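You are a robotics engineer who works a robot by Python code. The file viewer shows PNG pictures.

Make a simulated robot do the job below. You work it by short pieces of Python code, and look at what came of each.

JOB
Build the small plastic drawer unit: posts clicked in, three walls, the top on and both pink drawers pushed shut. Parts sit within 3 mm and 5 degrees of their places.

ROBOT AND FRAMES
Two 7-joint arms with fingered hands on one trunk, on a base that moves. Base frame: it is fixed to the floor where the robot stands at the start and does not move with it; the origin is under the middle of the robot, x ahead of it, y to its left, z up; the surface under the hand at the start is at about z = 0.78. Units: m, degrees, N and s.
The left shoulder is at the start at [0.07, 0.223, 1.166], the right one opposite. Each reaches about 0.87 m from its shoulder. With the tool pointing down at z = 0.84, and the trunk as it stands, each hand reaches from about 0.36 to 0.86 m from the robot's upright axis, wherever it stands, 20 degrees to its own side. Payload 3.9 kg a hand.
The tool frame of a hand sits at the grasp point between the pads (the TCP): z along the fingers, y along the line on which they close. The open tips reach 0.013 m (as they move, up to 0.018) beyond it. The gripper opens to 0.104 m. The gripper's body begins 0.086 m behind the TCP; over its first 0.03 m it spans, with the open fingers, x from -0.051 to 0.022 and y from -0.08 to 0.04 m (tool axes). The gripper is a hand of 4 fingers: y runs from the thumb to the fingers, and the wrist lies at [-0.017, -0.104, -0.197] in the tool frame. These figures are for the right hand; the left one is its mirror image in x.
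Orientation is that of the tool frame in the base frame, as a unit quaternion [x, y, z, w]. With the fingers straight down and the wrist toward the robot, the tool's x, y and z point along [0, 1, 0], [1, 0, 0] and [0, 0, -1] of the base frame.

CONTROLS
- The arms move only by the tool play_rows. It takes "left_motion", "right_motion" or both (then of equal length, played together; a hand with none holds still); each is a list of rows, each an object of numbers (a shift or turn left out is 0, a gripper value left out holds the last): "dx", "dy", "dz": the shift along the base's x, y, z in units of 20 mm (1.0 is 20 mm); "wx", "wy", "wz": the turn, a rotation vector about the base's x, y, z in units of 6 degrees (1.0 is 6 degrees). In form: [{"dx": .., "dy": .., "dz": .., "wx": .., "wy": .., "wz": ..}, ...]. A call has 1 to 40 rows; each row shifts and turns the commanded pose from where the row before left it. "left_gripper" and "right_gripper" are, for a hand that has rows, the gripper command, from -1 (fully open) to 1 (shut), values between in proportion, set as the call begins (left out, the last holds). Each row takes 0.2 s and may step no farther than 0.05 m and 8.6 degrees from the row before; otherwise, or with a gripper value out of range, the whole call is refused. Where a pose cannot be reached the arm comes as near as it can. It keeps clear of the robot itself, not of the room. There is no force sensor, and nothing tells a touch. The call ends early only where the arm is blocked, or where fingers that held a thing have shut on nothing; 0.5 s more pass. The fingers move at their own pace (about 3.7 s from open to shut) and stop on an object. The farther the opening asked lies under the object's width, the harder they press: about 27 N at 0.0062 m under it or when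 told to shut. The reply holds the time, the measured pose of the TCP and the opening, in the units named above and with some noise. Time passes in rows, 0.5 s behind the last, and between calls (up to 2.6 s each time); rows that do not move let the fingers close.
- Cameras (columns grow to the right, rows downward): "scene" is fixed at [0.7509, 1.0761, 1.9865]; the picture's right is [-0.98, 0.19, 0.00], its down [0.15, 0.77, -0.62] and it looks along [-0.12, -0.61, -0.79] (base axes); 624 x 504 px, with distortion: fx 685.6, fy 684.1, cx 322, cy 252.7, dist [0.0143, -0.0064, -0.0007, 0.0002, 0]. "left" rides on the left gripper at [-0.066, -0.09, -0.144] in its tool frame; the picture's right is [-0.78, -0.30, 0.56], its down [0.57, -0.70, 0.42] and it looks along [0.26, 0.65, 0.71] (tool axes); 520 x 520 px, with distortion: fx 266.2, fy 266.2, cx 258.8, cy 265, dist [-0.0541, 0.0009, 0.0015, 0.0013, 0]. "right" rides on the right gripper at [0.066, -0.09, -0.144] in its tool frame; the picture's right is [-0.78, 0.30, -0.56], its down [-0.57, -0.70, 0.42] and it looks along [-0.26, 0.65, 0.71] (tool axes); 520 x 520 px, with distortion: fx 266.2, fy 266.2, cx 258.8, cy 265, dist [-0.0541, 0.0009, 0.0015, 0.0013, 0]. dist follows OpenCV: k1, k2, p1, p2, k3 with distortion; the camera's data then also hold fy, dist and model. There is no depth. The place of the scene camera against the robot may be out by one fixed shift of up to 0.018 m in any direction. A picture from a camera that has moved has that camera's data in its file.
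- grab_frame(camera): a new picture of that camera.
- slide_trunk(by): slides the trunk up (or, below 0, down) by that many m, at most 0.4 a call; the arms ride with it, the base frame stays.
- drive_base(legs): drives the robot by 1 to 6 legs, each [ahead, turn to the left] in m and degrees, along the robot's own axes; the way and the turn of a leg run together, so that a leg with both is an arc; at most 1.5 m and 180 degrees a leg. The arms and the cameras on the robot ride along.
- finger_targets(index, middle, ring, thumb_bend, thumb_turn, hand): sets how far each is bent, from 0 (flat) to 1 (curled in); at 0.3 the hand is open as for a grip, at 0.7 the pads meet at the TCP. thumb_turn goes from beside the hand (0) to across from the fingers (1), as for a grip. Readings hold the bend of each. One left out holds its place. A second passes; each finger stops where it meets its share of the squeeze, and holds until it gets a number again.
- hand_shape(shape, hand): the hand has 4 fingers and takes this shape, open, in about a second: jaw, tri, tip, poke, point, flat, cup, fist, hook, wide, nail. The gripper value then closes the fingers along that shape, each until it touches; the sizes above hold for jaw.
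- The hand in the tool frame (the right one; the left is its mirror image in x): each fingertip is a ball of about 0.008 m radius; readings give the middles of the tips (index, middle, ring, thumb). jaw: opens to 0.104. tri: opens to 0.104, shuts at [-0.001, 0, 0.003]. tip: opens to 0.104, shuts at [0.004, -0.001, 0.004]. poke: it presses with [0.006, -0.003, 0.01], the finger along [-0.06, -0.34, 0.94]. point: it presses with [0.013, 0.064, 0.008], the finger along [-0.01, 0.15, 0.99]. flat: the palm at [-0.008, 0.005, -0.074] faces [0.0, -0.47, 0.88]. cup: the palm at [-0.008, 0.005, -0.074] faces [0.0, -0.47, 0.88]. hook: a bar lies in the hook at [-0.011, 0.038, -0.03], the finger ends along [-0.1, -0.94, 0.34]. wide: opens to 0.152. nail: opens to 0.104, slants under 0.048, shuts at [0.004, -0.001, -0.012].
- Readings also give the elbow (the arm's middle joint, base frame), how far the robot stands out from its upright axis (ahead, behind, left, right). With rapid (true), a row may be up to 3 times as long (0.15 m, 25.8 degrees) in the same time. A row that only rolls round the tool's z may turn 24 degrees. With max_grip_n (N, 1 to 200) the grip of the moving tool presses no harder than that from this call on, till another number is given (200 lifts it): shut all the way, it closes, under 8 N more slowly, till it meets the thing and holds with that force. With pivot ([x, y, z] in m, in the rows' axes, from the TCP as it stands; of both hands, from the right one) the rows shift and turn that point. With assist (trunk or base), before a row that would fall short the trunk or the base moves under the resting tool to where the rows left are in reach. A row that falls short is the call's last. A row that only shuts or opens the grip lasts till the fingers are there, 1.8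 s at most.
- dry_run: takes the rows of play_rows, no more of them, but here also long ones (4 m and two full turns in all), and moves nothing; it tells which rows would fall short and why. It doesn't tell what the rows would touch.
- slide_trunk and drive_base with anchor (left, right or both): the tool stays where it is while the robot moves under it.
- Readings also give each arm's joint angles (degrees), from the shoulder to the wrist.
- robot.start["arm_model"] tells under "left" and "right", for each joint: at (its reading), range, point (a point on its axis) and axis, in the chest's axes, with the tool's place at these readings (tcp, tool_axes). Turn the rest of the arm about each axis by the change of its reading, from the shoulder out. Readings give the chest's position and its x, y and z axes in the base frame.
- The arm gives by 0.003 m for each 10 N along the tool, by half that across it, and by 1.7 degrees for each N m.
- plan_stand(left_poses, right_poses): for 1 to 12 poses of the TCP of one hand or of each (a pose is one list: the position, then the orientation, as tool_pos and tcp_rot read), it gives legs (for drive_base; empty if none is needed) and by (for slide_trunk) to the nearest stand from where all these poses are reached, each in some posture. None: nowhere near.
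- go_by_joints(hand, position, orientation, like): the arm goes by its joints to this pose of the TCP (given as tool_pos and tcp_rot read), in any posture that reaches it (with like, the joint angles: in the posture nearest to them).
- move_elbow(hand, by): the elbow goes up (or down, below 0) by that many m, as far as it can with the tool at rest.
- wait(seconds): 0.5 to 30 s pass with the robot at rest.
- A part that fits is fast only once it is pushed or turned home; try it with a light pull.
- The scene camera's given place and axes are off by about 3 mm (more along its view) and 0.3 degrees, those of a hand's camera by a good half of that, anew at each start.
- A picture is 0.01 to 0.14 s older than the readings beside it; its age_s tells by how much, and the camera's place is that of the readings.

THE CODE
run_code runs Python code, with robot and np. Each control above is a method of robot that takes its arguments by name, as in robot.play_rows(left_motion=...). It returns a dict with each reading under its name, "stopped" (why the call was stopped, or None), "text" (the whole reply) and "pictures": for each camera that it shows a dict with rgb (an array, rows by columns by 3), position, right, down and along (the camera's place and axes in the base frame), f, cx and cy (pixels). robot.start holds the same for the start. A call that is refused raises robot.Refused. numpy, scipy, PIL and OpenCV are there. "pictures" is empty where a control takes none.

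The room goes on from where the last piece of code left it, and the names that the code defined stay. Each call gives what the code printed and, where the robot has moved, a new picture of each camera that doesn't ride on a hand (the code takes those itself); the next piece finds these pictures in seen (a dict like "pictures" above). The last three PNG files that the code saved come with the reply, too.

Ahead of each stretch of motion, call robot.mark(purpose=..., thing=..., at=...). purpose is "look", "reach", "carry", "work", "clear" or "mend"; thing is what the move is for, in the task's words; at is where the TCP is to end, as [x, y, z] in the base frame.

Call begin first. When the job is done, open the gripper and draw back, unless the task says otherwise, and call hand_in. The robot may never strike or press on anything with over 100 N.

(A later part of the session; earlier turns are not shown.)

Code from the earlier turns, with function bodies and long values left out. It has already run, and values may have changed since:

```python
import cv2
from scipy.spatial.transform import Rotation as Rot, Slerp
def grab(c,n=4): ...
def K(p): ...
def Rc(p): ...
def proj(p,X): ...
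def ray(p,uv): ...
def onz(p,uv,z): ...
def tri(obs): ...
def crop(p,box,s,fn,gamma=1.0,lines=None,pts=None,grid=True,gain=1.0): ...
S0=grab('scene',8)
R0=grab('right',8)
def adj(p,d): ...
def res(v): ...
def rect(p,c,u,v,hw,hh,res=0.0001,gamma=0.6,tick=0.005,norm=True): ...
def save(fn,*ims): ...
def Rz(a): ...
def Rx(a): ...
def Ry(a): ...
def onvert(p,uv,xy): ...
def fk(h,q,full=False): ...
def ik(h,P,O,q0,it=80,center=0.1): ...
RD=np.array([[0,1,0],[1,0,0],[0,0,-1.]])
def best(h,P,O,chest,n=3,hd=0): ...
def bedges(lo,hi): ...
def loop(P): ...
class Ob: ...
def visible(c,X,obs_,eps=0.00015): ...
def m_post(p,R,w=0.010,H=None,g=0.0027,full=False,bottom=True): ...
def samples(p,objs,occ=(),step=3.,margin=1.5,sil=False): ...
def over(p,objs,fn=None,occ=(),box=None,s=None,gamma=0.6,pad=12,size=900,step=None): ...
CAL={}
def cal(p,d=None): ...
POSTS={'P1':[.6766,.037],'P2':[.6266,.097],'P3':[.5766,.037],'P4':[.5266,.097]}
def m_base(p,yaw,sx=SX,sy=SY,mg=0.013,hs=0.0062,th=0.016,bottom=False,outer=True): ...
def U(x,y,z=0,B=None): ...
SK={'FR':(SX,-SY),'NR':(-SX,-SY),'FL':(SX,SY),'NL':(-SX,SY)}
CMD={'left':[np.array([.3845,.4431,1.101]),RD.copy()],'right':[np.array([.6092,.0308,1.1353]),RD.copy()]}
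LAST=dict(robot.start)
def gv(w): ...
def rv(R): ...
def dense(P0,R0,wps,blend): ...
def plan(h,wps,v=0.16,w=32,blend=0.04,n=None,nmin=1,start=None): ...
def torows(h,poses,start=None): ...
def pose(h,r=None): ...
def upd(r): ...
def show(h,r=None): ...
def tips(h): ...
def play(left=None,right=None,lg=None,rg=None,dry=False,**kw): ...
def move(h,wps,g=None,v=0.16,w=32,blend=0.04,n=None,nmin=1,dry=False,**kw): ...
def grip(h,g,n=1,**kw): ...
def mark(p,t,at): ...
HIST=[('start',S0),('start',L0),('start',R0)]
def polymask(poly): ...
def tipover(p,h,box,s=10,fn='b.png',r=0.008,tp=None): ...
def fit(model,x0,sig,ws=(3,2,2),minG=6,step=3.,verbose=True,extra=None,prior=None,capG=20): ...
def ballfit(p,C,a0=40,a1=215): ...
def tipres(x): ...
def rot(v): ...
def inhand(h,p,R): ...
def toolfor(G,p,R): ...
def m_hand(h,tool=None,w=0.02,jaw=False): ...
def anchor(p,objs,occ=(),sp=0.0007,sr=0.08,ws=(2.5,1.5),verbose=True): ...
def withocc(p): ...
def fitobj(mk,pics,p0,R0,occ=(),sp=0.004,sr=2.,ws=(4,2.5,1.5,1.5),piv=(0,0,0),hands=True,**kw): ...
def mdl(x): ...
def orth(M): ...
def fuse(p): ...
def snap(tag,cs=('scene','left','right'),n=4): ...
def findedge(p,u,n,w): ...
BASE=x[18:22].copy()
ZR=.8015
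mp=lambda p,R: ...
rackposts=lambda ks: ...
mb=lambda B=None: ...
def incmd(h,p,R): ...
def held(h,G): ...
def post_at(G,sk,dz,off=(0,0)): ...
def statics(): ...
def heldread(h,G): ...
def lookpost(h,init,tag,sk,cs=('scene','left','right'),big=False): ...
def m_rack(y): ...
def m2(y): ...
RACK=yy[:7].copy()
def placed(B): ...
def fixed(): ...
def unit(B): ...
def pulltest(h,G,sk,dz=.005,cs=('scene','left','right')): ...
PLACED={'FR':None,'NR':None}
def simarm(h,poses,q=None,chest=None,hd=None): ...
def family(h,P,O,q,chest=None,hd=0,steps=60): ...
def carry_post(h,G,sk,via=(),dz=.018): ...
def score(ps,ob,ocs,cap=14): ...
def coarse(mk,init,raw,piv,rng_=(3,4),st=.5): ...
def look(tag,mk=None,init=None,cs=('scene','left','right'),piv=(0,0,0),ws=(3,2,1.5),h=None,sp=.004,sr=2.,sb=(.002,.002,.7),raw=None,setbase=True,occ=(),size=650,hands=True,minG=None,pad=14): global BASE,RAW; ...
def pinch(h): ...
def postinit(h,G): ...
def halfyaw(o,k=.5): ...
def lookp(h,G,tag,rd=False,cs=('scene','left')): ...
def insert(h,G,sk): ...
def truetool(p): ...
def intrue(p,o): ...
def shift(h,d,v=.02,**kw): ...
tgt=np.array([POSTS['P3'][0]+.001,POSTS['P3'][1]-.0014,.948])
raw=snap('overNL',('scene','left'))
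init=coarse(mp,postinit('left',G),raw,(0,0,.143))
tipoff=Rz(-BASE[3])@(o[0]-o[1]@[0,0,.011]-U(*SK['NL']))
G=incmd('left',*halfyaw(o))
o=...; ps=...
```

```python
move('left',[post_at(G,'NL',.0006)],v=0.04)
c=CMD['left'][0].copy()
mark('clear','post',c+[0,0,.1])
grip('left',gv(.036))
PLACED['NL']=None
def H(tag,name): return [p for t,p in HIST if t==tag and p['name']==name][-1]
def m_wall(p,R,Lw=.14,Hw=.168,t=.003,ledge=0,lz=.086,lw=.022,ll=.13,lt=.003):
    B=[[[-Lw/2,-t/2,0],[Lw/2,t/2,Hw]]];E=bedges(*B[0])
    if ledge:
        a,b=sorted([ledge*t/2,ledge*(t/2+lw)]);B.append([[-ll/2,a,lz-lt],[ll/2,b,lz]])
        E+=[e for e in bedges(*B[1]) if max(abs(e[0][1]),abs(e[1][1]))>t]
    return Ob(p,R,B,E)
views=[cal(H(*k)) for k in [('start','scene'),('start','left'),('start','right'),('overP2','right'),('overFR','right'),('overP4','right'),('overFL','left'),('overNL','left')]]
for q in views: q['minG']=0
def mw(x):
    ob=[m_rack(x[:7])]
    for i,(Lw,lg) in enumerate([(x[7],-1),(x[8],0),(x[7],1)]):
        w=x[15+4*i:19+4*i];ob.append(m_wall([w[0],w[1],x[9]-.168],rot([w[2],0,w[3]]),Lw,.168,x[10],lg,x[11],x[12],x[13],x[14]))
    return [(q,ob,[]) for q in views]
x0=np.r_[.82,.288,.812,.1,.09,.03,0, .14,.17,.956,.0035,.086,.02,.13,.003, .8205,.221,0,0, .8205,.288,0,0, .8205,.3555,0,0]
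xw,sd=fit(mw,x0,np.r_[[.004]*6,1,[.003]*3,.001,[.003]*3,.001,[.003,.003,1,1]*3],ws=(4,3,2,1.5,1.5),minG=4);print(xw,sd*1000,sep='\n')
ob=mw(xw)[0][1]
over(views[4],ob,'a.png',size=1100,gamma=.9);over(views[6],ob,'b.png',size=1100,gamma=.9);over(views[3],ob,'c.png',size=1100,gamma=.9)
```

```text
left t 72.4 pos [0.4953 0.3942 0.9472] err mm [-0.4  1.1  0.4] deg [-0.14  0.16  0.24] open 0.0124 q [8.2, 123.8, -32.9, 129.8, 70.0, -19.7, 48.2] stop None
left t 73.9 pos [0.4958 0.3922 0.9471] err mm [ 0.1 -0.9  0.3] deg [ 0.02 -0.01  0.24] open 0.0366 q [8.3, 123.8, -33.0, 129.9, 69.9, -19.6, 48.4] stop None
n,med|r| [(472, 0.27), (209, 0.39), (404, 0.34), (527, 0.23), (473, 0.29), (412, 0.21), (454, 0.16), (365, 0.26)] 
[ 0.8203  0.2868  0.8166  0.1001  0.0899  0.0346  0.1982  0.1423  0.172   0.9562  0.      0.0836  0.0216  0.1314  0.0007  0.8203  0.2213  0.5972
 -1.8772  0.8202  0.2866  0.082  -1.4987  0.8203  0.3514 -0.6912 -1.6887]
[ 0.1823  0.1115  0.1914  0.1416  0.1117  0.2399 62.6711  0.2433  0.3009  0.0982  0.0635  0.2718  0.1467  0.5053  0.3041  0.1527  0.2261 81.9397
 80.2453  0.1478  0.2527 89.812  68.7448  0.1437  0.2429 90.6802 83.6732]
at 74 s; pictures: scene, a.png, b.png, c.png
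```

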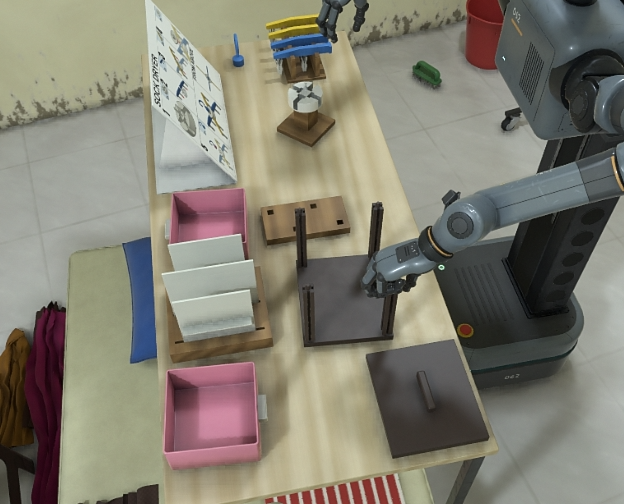

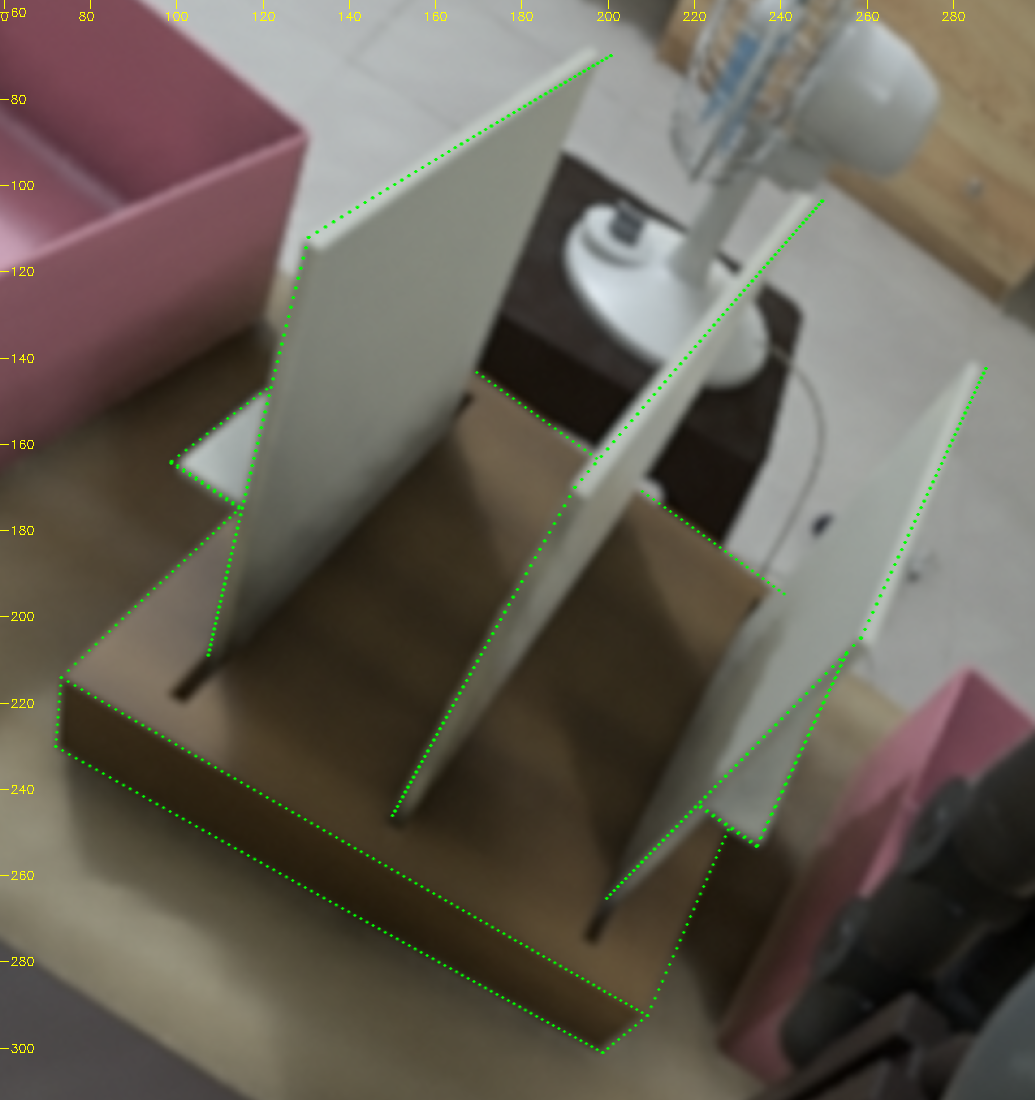

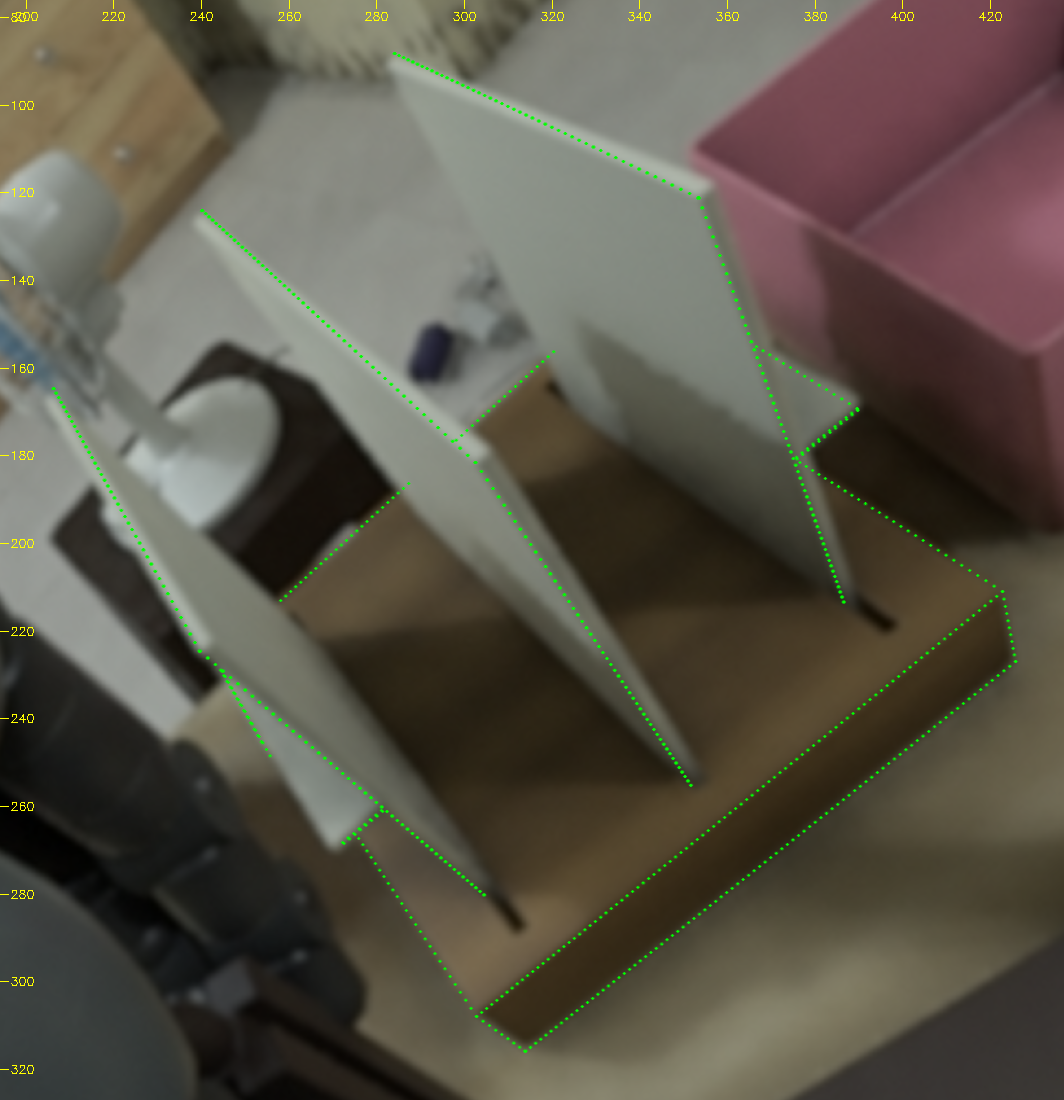

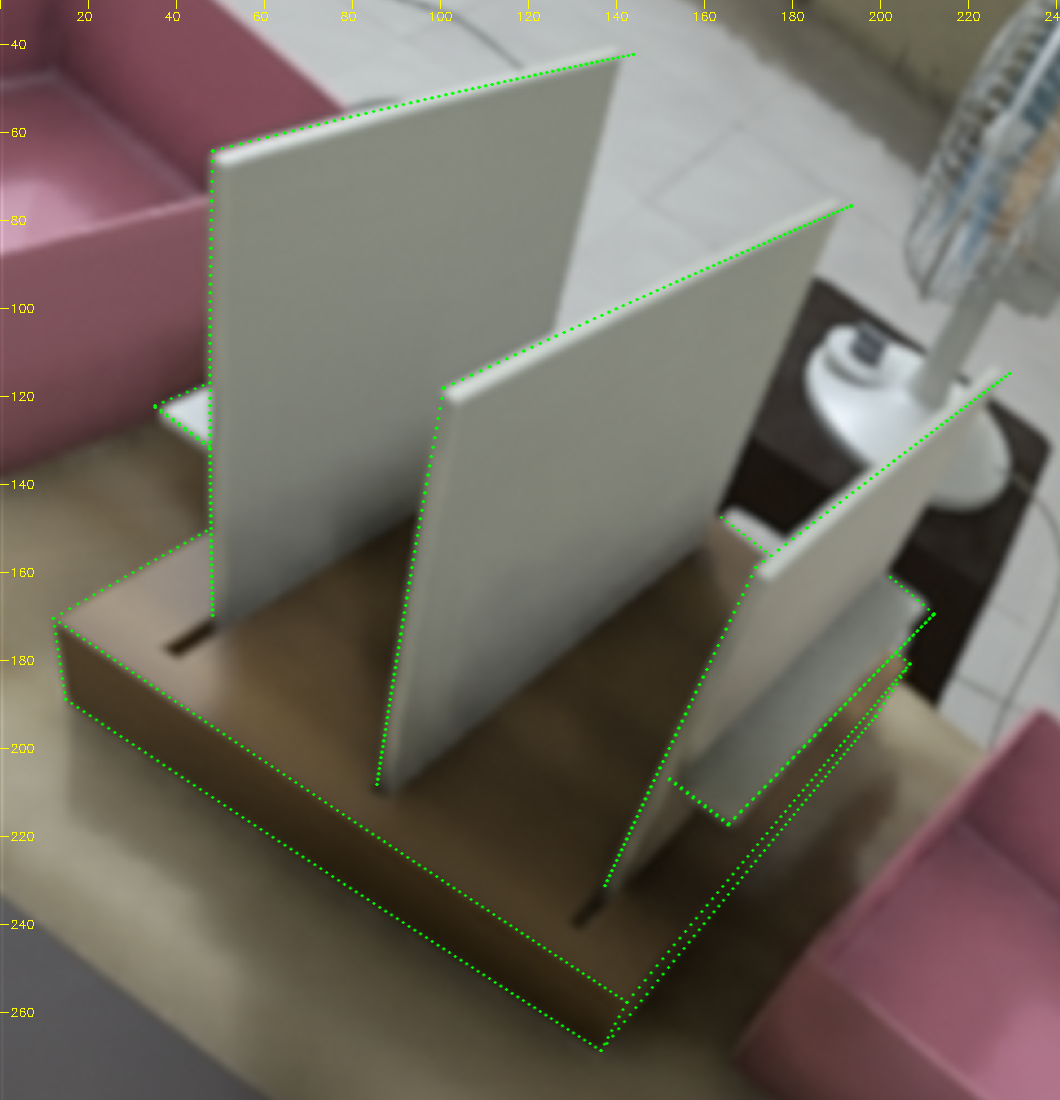

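```python
from scipy.special import ndtr
from scipy.spatial import cKDTree
from scipy.optimize import minimize
PSF={'scene':.5,'left':1.15,'right':1.15}
def curves(p,objs,occ,w,step):
    I,Tt,u,n=samples(p,objs,occ,step,2.5)
    if len(I)==0: return None
    Id,Td,ud,nd=samples(p,objs,occ,1.,.3)
    oid=np.concatenate([[k]*len(o.E) for k,o in enumerate(objs)])
    sg=PSF[p['name']];Rr=w+2.2*sg+.8;tree=cKDTree(ud);im=p['rgb'].astype(np.float32)
    ds=np.arange(-w,w+.01,.125 if w<=2 else .25);keep=[];C=[];Wt=[]
    for i in range(len(I)):
        t=np.array([n[i,1],-n[i,0]]);nb=np.array(tree.query_ball_point(u[i],Rr+8),int);dd=[0.];mv=[1.]
        if len(nb):
            nb=nb[(np.abs((ud[nb]-u[i])@t)<.75)&(Id[nb]!=I[i])]
            for e in np.unique(Id[nb]):
                k=nb[Id[nb]==e];d=((ud[k]-u[i])@n[i]).mean()
                if min(abs(d-np.array(dd)))>.6: dd.append(d);mv.append(float(oid[e]==oid[I[i]]))
        dd=np.array(dd);mv=np.array(mv);cl=(np.abs(dd)<Rr+1.5)&(mv>0)
        lo,hi=dd[cl].min()-Rr,dd[cl].max()+Rr;k=(dd>lo-1.5)&(dd<hi+1.5);nbundle=cl.sum();dd=dd[k];mv=mv[k]
        s=np.arange(lo,hi,.5);P=(u[i]+s[None,:,None]*n[i]+np.array([-.8,0,.8])[:,None,None]*t).astype(np.float32)
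        if p.get('mask') is not None and p['mask'][np.clip(P[1,:,1].astype(int),0,519),np.clip(P[1,:,0].astype(int),0,519)].any(): continue
        y=cv2.remap(im,P[...,0],P[...,1],cv2.INTER_CUBIC,borderMode=cv2.BORDER_REPLICATE).mean(0);y=y-y.mean(0)
        A=ndtr((s[None,:,None]-dd[None,None,:]-ds[:,None,None]*mv)/sg);A=A-A.mean(1,keepdims=True)
        At=A.transpose(0,2,1);b=At@y;co=np.linalg.solve(At@A+.02*np.eye(len(dd)),b)
        res=((y**2).sum()-(co*b).sum((1,2)))/(3*len(s))
        cst=np.log(res+1.5+.004*(y**2).mean());keep.append(i);C.append((cst-cst.min())/nbundle*p.get('wt',1))
    if not keep: return None
    keep=np.array(keep);return I[keep],Tt[keep],u[keep],n[keep],np.array(C),ds
def fit2(model,x0,sig,ws=(3,2,1.5),step=4.,prior=None,verbose=True,kap=2.,starts=0):
    x0=np.array(x0,float);sig=np.array(sig,float);x=x0.copy();pr=x0 if prior is None else np.array(prior,float);In=np.eye(len(x))
    for w in ws:
        M=[curves(p,o,c,w,step) for p,o,c in model(x)]
        def rr(x):
            r=[]
            for (p,objs,occ),m in zip(model(x),M):
                if m is None: continue
                I,Tt,u,n=m[:4];E=np.concatenate([o.E for o in objs]);r.append(((proj(p,E[I,0]*(1-Tt)+E[I,1]*Tt)-u)*n).sum(1))
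            return np.concatenate(r)
        r=rr(x);J=np.stack([(rr(x+In[i]*sig[i]*1e-3)-r)/1e-3 for i in range(len(x))],1)
        C=np.concatenate([m[4] for m in M if m is not None]);ds=[m for m in M if m is not None][0][5];z=(x-pr)/sig
        d=np.zeros(len(x));Lk=np.exp(-kap*C);ar=np.arange(len(C))
        Lc=np.linalg.cholesky(np.linalg.inv(J.T@(J*np.minimum(C.max(1),2)[:,None])+In));Jw=J@Lc;h=ds[1]-ds[0];e=np.zeros(len(x))
        from scipy.ndimage import gaussian_filter1d as gf
        for sm in ([w/3,.2] if w>2 else [.4,.15]):
            Cs=gf(C,sm/h,axis=1,mode='nearest');Gs=np.gradient(Cs,h,axis=1)
            def f(e):
                q=(Jw@e-ds[0])/h;ins=(q>0)&(q<len(ds)-1);q=np.clip(q,0,len(ds)-1.001);i=q.astype(int);a=q-i;zz=z+Lc@e
                return kap*(Cs[ar,i]*(1-a)+Cs[ar,i+1]*a).sum()+.5*zz@zz,kap*Jw.T@((Gs[ar,i]*(1-a)+Gs[ar,i+1]*a)*ins)+Lc.T@zz
            so=minimize(f,e,jac=True,method='L-BFGS-B');e=so.x
        x=x+Lc@e*sig
    dm=np.abs(ds[C.argmin(1)]-Jw@e);wt=np.minimum(C.max(1),2)*(dm<.6)
    sd=np.sqrt(np.diag(np.linalg.inv(J.T@(J*wt[:,None]*3)+In)))*sig
    if verbose:
        k=np.cumsum([0]+[0 if m is None else len(m[0]) for m in M])
        print('n,med',[(int(b-a),round(float(np.median(dm[a:b][C[a:b].max(1)>.3])),2) if (C[a:b].max(1)>.3).any() else None) for a,b in zip(k[:-1],k[1:]) if b>a],'cost',round(so.fun))
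    return x,sd
for tt in (.003,.004):
    x0=np.r_[xw[:7], .141,.171,.9555,tt,.084,.02,.13,.003, .8205,.2195,0,0, .8205,.2868,0,0, .8205,.354,0,0]
    xw2,sd=fit2(mw,x0,np.r_[[.001]*6,.3,[.002]*3,.0003,[.002]*3,.0003,[.002,.002,.5,.3]*3],ws=(3,2,1.5));print(xw2[7:])
ob=mw(xw2)[0][1]
over(views[4],ob,'a.png',size=1100,gamma=.9);over(views[6],ob,'b.png',size=1100,gamma=.9)
```

```text
n,med [(320, 0.12), (282, 0.5), (384, 0.38), (492, 0.38), (444, 0.38), (402, 0.38), (424, 0.38), (336, 0.5)] cost 1719
[ 0.1407  0.1709  0.9558  0.003   0.0857  0.0196  0.131   0.003   0.8202  0.2213  0.4085 -0.012   0.82    0.287   0.0499  0.1626  0.8198  0.3515
 -0.9397  0.0927]
n,med [(319, 0.12), (282, 0.5), (382, 0.38), (492, 0.38), (445, 0.38), (402, 0.38), (422, 0.25), (336, 0.5)] cost 1644
[ 0.1402  0.1705  0.9559  0.0039  0.0858  0.0191  0.131   0.003   0.82    0.2212  0.4303  0.0533  0.8199  0.2868 -0.0602  0.2384  0.8197  0.3515
 -0.9684  0.2502]
at 74 s; pictures: a.png, b.png
```

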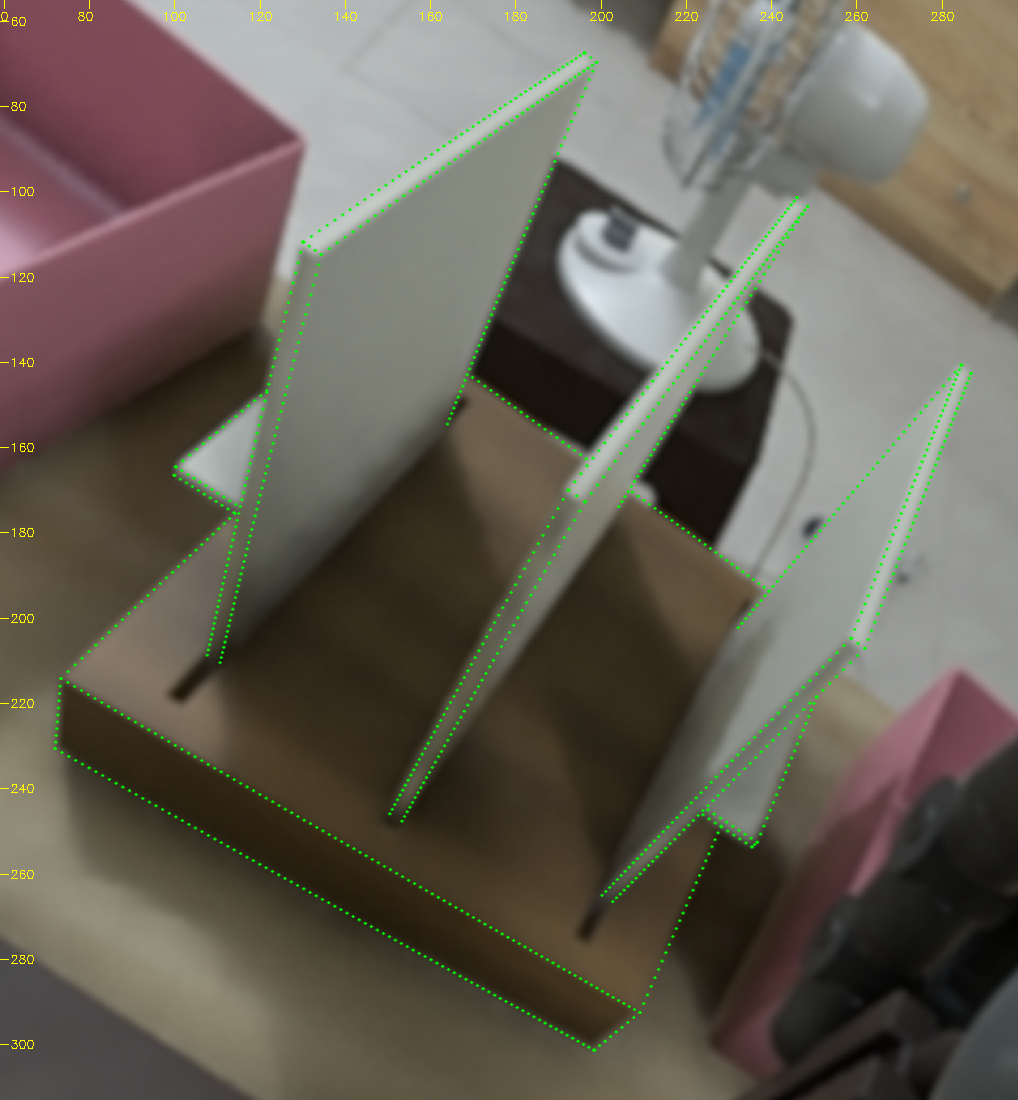

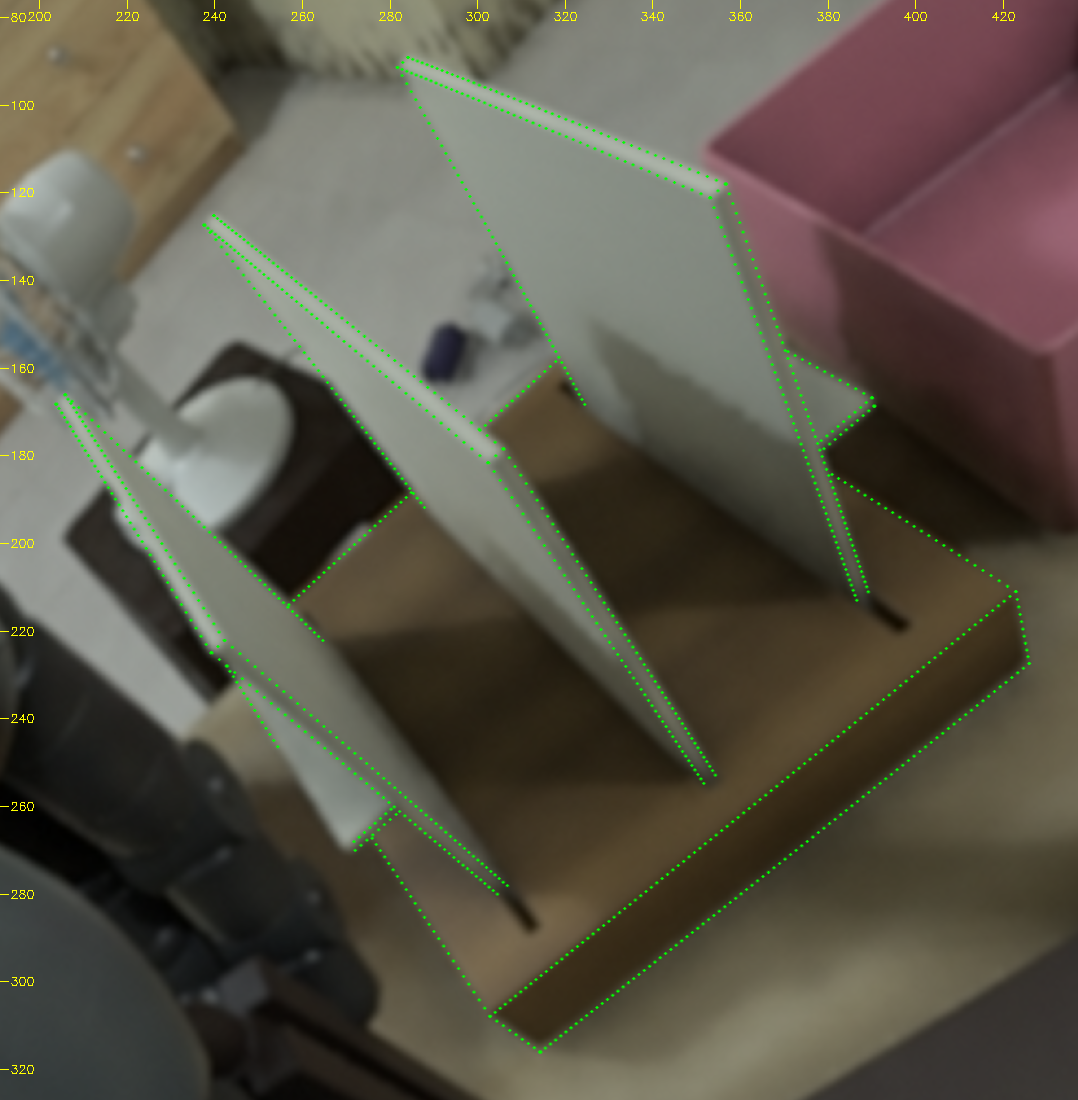

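```python
WRACK=xw2[:7].copy()
def m_drawer(p,R,D=.158,W=.158,Hh=.077,t=.003,hz=.045,hl=.016,hw=.05,ht=.008):
    # front (handle) toward local -x
    B=[[[-D/2,-W/2,0],[D/2,W/2,t]],[[-D/2,-W/2,0],[-D/2+t,W/2,Hh]],[[D/2-t,-W/2,0],[D/2,W/2,Hh]],[[-D/2,-W/2,0],[D/2,-W/2+t,Hh]],[[-D/2,W/2-t,0],[D/2,W/2,Hh]],[[-D/2-hl,-hw/2,hz-ht],[-D/2,hw/2,hz]]]
    E=bedges([-D/2,-W/2,0],[D/2,W/2,Hh])+bedges([-D/2+t,-W/2+t,t],[D/2-t,W/2-t,Hh])+bedges(*B[5])
    return Ob(p,R,B,E)
def m_lid(p,R,D=.18,W=.21,t=.012,hl=.07,hw=.012,hh=.02):
    B=[[[-D/2,-W/2,0],[D/2,W/2,t]],[[-hw/2,-hl/2,t],[hw/2,hl/2,t+hh]]]
    return Ob(p,R,B)
ZT=.782
wobs=mw(xw2)[0][1]
views2=views+[cal(H('overP1','left')),cal(H('overP3','left'))]
def md(x):
    ob=[m_drawer([x[0],x[1],ZT],Rz(x[2]),*x[6:14]),m_drawer([x[3],x[4],ZT],Rz(x[5]),*x[6:14]),m_lid([x[14],x[15],ZT],Rz(x[16]),*x[17:23])]
    return [(q,ob,wobs+(rackposts(POSTS) if i<4 else placed(BASE))) for i,q in enumerate(views2)]
x0=np.r_[.8135,.076,174.7,.848,.520,-5.3,.158,.158,.078,.003,.05,.016,.05,.008,.455,.541,0,.18,.21,.012,.07,.012,.02]
xd,sd=fit2(md,x0,np.r_[[.003,.003,1]*2,.002,.002,.002,.0004,.008,.003,.004,.002,.003,.003,1,.001,.001,.002,.004,.002,.004],ws=(4,3,2,1.5));print(xd,sd*1000,sep='\n')
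ob=md(xd)[0][1]
over(views2[0],ob,'a.png',size=1200,gamma=.8,occ=wobs);over(views2[1],ob,'b.png',size=1100,gamma=.7);over(cal(H('overFR','right')),ob,'c.png',box=(0,0,360,340),size=1100,gamma=.8)
```

```text
n,med [(591, 0.17), (539, 0.42), (284, 0.41), (241, 0.54), (290, 0.34), (258, 0.35), (329, 0.3), (430, 0.42), (214, 0.27), (145, 0.19)] cost 1406
[  0.8132   0.0752 174.4514   0.8473   0.5192  -4.4146   0.1598   0.1597   0.0767   0.002    0.0505   0.0156   0.0482   0.0106   0.455    0.5408
   0.0816   0.1799   0.21     0.0138   0.0783   0.0121   0.0208]
[ 0.0659  0.052  43.1058  0.0801  0.0619 60.179   0.104   0.09    0.0535  0.0555  0.5467  0.2336  0.9428  0.8429  0.0507  0.0573 33.1117  0.1072
  0.1081  0.1048  0.5907  0.2193  0.5308]
at 74 s; pictures: a.png, b.png, c.png
```

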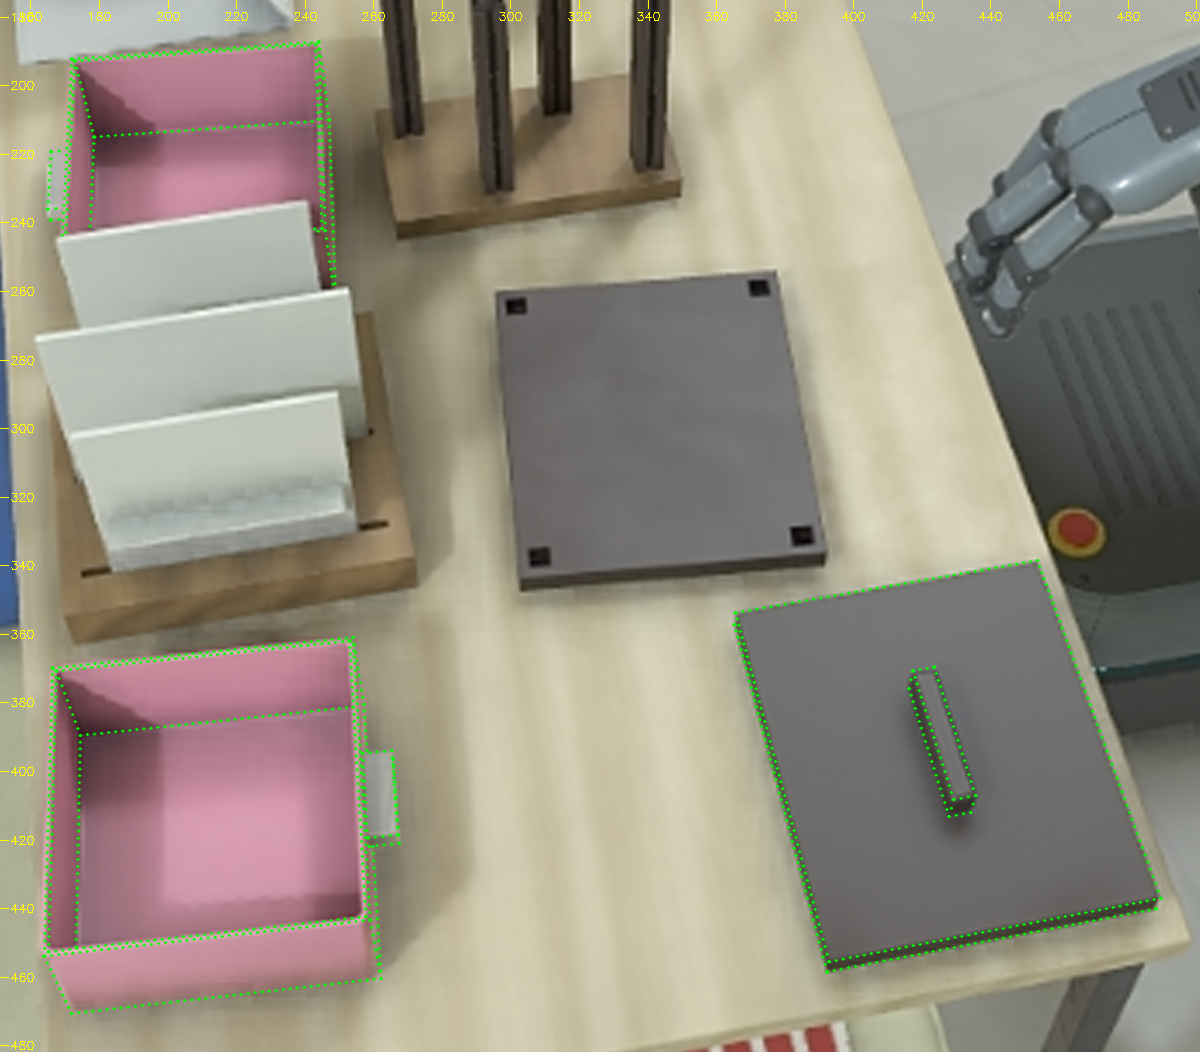

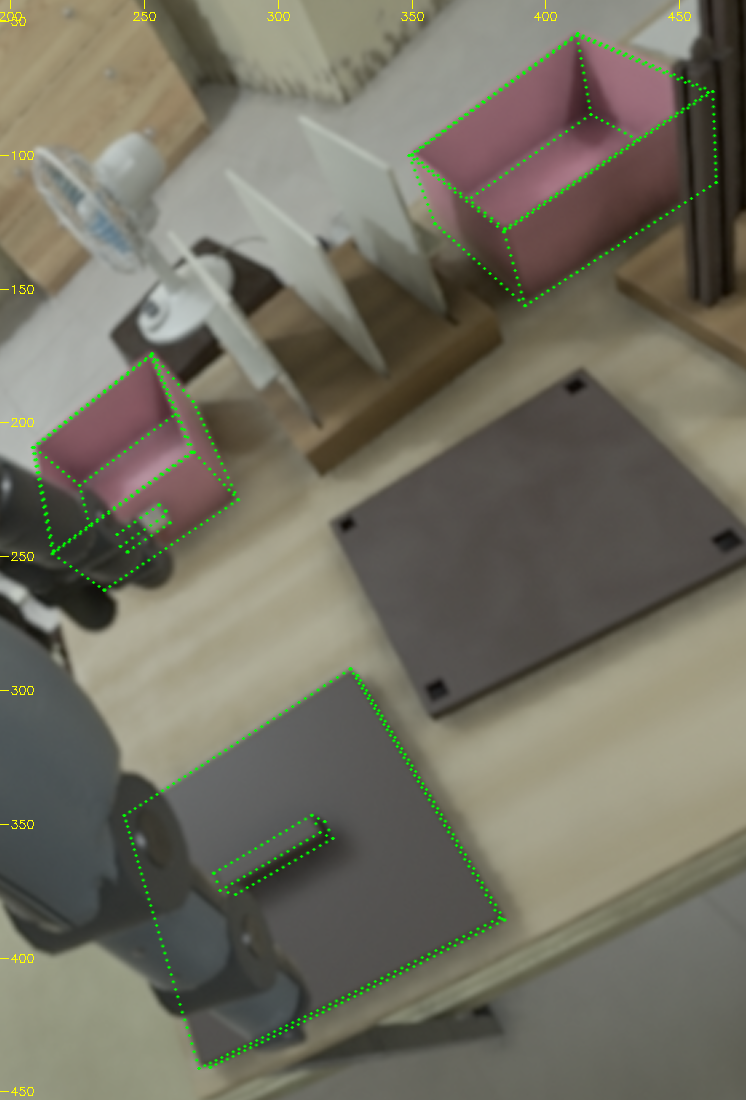

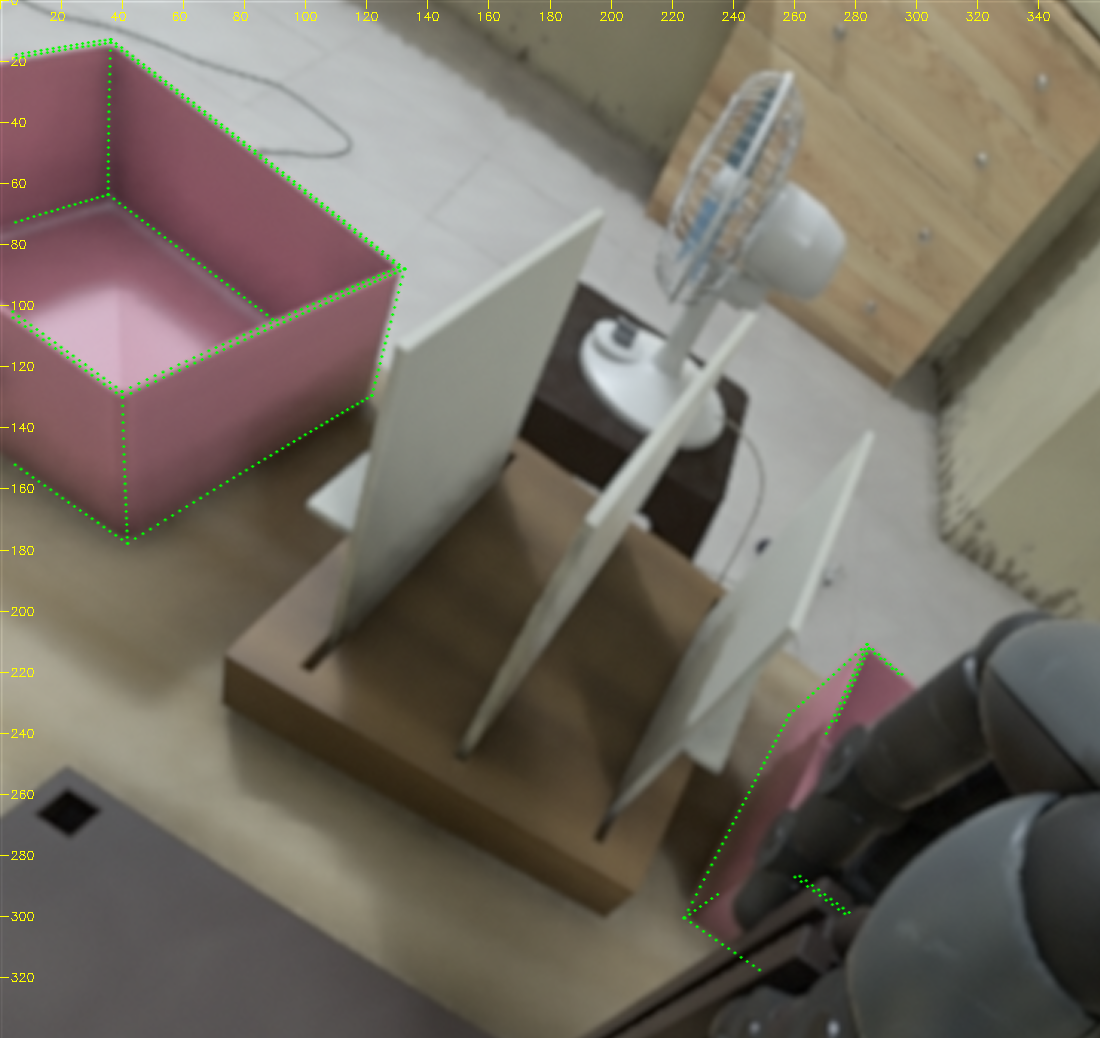

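```python
DR1=(np.array([xd[0],xd[1],ZT]),Rz(xd[2]));DR2=(np.array([xd[3],xd[4],ZT]),Rz(xd[5]));LID=(np.array([xd[14],xd[15],ZT]),Rz(xd[16]))
SEEDL=[[36,73,-31,98,66,-60,24],[10,120,-30,125,70,-30,40],[90,45,-80,95,60,-70,70],[50,30,0,70,30,-60,-30],[70,50,-50,50,90,-60,-50],[120,90,-110,130,76,-60,64]]
def best2(h,P,O,chest,hd=0,seeds=None):
    out=[]
    for q0 in seeds or SEEDL:
        q,e,m=ik(h,Rz(-hd)@(np.array(P)-chest),Rz(-hd)@O,q0,30,0.3);out.append((m if e<0.002 else -e*1000,q))
        if out[-1][0]>25: break
    return max(out,key=lambda a:a[0])
T={'wA':([.82,.219,.94],-90),'wC':([.82,.354,.94],-90),'wAhi':([.78,.22,1.15],-90),'wChi':([.78,.354,1.15],-90),'wLhi':(U(0,.092,.34),-95.6),'wL':(U(0,.092,.155),-95.6),'wRhi':(U(0,-.092,.34),-95.6),'wR':(U(0,-.092,.155),-95.6),'wBhi':(U(.077,0,.34),-5.6),'wB':(U(.077,0,.155),-5.6),
'lid':([.455,.541,.81],0),'lidon':(U(0,0,.22),-5.6),'D2':([.768,.525,.845],-4.4),'Din':(U(-.26,0,.065),-5.6),'Din2':(U(-.26,0,.15),-5.6),'D1s':([.82,.155,.845],-95.6),'D1n':([.734,.083,.845],-5.6)}
chs=[np.array(c) for c in [(.2,0,1.2),(.2,0,1.3),(.17,.15,1.2),(.17,.15,1.3),(0.08,0,1.2),(0,.15,1.2),(-.08,0,1.2),(-.15,0,1.2),(-.05,0,1.4),(0,.15,1.42)]]
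for n,(P,y_) in T.items():
    print(n.ljust(6),' '.join('%5.0f'%best2('left',P,Rz(y_)@RD,c_)[0] for c_ in chs))
```

```text
wA        34    39    39    46   -35  -102  -163  -225  -178  -152
wC        31    29    33    38   -66   -98  -184  -248  -201  -149
wAhi      28    29    28    35    -4   -67  -140  -192  -110   -62
wChi      21    27    26    28   -40   -71  -162  -218  -133   -72
wLhi      20    25    20    16    19    27   -14   -75    25    34
wL        29    33    15    21    26    32    -9   -65   -31    43
wRhi      10     5    10     5    25    30    25   -12    32    44
wR         4    10     7    15    27    41    30    -7    42    55
wBhi       1   -26     6    -6    22    33    39    42    52    40
wB         1    10    10    18    24    37    54    54    67    58
lid       21    34    16    22    32    26    54    70    56    60
lidon   -149   -68   -18     0     6    17    37    49    44    36
D2        55    68    42    56    49    42  -108  -181  -174   -80
Din      -11    15  -121     7   -26   -81     6    13    34    33
Din2    -208     1  -209   -80  -117  -167   -35     6    21    15
D1s       39    44    43   -15   -52  -133  -180  -244  -215  -205
D1n       27    42    37    38    51    27   -16  -100   -62   -75
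at 74 s; pictures: none, as the robot has not moved
```

```python
c=CMD['left'][0].copy()
pl=plan('left',[(c+[0,0,.04],CMD['left'][1]),c+[0,0,.105],([.64,.12,1.06],Rz(-90)@RD)],v=.18,w=36,blend=[.02,.04])
play(left=pl,dry=True)
def drive_end(legs,s=(0,0,0)):
    x,y,h=s
    for d,t in legs:
        for k in range(200): h+=t/400;x+=d/200*np.cos(np.radians(h));y+=d/200*np.sin(np.radians(h));h+=t/400
    return np.array([x,y,h])
print(drive_end([[.04,51],[.137,0],[.04,-51]]))
def q_(R): return [float(a) for a in Rot.from_matrix(R).as_quat()]
ps_=[[*map(float,T[k][0]),*q_(Rz(T[k][1])@RD)] for k in ['wA','wC','wAhi','wChi','wLhi','wL','wRhi','wR']]
print(robot.plan_stand(left_poses=ps_)['text'])
print('sign apex',tri([(cal(S0),(151.5,104)),(cal(R0),(0,0))])[0] if 0 else onvert(cal(S0),(152,106),[.88,-.085]))
```

```text
15 every row is in reach
left fingertips at the last pose, as now bent (base frame): [[0.63, 0.094, 1.056], [0.65, 0.094, 1.056], [0.669, 0.127, 1.114], [0.639, 0.147, 1.057]]
[0.1561 0.1398 0.    ]
legs: [[0.0, 80.5], [0.4562, 0.0], [0.0, -170.5]]
by: 0.0
sign apex (np.float64(1.0444951385794115), np.float64(0.009447887707567734))
at 74 s; pictures: scene
```

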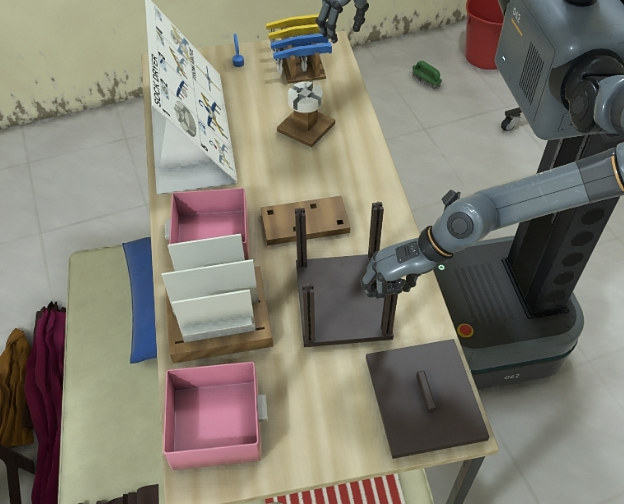

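```python
def dryposes(h,poses):
    r=robot.dry_run(**{h+'_motion':torows(h,[(np.array(p,float),R) for p,R in poses])});print(r['text'].split('\n')[0])
for off in ([.156,.14,0],[.17,.14,0],[.185,.15,0]):
    f=lambda k:(np.array(T[k][0])-off,Rz(T[k][1])@RD)
    dryposes('left',[pl[5],pl[-1]]+[f(k) for k in ['wA','wAhi','wLhi','wL','wC','wChi','wRhi','wR']])
```

```text
every row is in reach
every row is in reach
every row is in reach
at 74 s; pictures: scene
```

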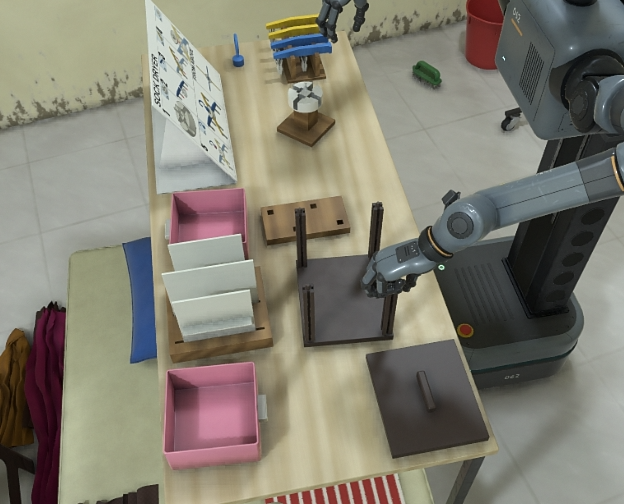

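```python
mark('clear','post',[.64,.12,1.06])
play(left=pl,lg=gv(.03))
print(LAST['left_elbow'],LAST['right_elbow'],LAST['stands out'])
_,ps=look('posts_done',cs=('scene',),ws=(3,2,1.5),minG={'scene':8},size=900)
for k in PLACED: fitobj(mp,ps,U(*SK[k],.0015),Rz(BASE[3]),sp=[.001,.0002,.002],sr=[.1,1,.2],ws=(1.5,1.25),verbose=False)
```

```text
left t 77.3 pos [0.6385 0.1188 1.0606] err mm [-1.5 -1.2  0.6] deg [ 0.    0.11 -0.  ] open 0.0291 q [71.4, 46.5, -39.6, 75.4, 104.4, -88.9, -47.0] stop None
[0.3443, 0.3568, 1.1563] [0.1243, -0.4938, 1.2702] [0.704, 0.235, 0.436, 0.57]
n,med|r| [(466, 0.16)] 
base [ 0.5616  0.2954  0.799  -5.3172] d mm/deg [-0.63 -0.24  0.23] cams []
 obj [0.6296 0.1966 0.7998] rot [-0.   -0.05 -5.32] sd [0.41 0.2  0.92] [0.1  0.25 0.2 ]
 obj [0.4764 0.2109 0.8003] rot [-0.    0.04 -5.31] sd [0.48 0.2  0.94] [0.1  0.29 0.2 ]
 obj [0.6462 0.3799 0.8003] rot [-0.01  0.19 -5.33] sd [0.46 0.2  1.17] [0.1  0.23 0.2 ]
 obj [0.4935 0.3941 0.8004] rot [ 0.   -0.02 -5.32] sd [0.4  0.2  0.94] [0.1  0.22 0.2 ]
at 77 s; pictures: scene, a.png
```

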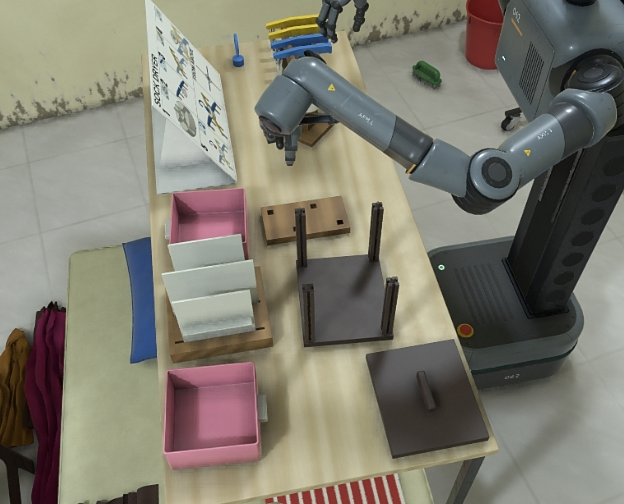

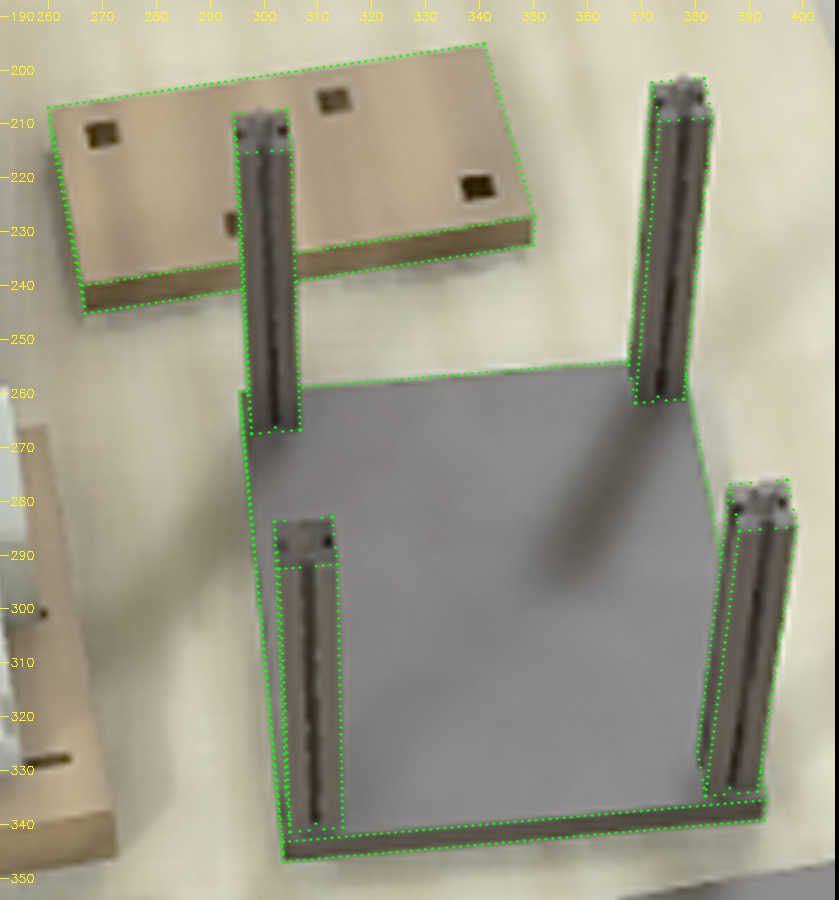

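```python
def drive(legs,**kw):
    s0=np.array(LAST['robot x, y, heading']);c0=np.array(LAST['chest position']);A0=np.array(LAST['chest axes']).T
    r=upd(robot.drive_base(legs=[[float(a),float(b)] for a,b in legs],**kw));c1=np.array(r['chest position']);A1=np.array(r['chest axes']).T
    dh=rv(orth(A1@A0.T))[2];print('base',r['robot x, y, heading'],'chest',c1,'dh',dh,r['stopped'])
    for h in CMD:
        if kw.get('anchor') in (h,'both'): show(h);continue
        p=Rz(dh)@(CMD[h][0]-c0)+c1;p[2]=CMD[h][0][2];CMD[h]=[p,Rz(dh)@CMD[h][1]];show(h)
    return r
legs=[[.04,49],[.143,0],[.04,-49]];print(drive_end(legs))
mark('reach','wall',[.82,.22,.94])
r=drive(legs);print(r['text'][:200])
raw=snap('overWalls',('scene','left','right'))
WALL={k:(np.array([xw2[15+4*i],xw2[16+4*i],xw2[9]-.168]),rot([xw2[17+4*i],0,xw2[18+4*i]])) for i,k in enumerate('ABC')}
WD=dict(t=.0036,Hw=.168,lz=.0858,lw=.0193,ll=.131,lt=.003)
mkw={'A':lambda p,R:m_wall(p,R,.1404,ledge=-1,**WD),'B':lambda p,R:m_wall(p,R,.1704,**WD),'C':lambda p,R:m_wall(p,R,.1404,ledge=1,**WD)}
DD=dict(D=.16,W=.16,Hh=.0765,t=.0023,hz=.0505,hl=.0156,hw=.048,ht=.0106)
mkd=lambda p,R:m_drawer(p,R,**DD)
LD=dict(D=.18,W=.21,t=.0138,hl=.078,hw=.012,hh=.021)
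mkl=lambda p,R:m_lid(p,R,**LD)
INRACK=['A','B','C']
def fixed(): return [m_rack(RACK),m_rack(WRACK)]
ob=fixed()+unit(BASE)+[mkw[k](*WALL[k]) for k in INRACK]+[mkd(*DR1),mkd(*DR2)]
over(cal(raw[1]),ob,'a.png',box=(0,0,520,520),size=1200);over(cal(raw[2]),ob,'b.png',box=(0,0,520,520),size=800)
```

```text
[0.1644 0.1401 0.    ]
base [0.0619, 0.0476, 48.6] chest [0.0647 0.0489 1.1648] dh 48.577261881935655 stopped in leg 2: the robot was blocked (the scanner: something stands in the base's way); the commanded pose is now the measured one
left t 82.8 pos [0.3983 0.6066 1.0614] err mm [ 0.5 -1.9  1.4] deg [-0.15  0.06  0.09] open 0.0291 q [71.3, 46.5, -39.5, 75.5, 104.3, -88.8, -46.9] stop stopped in leg 2: the robot was blocked (the scanner: something stands in the base's way); the commanded pose is now the measured one
right t 82.8 pos [0.5211 0.2608 1.0904] err mm [ 2.5 -1.   0.4] deg [ 0.07 -0.25 -0.03] open 0.0455 q [69.2, 105.8, -52.4, 124.9, -80.8, 58.6, -157.1] stop stopped in leg 2: the robot was blocked (the scanner: something stands in the base's way); the commanded pose is now the measured one
time: 82.8
left_tool_pos: [0.3983, 0.6066, 1.0614]
left_tcp_rot: [0.911, 0.412, -0.001, 0.001]
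left_opening: 0.0291
left_shape: tri
left_bend: [0.59, 0.58, 0.95, 0.6, 1.0]
left_fingertips: [[-0.0082,
at 83 s; pictures: scene, a.png, b.png
```

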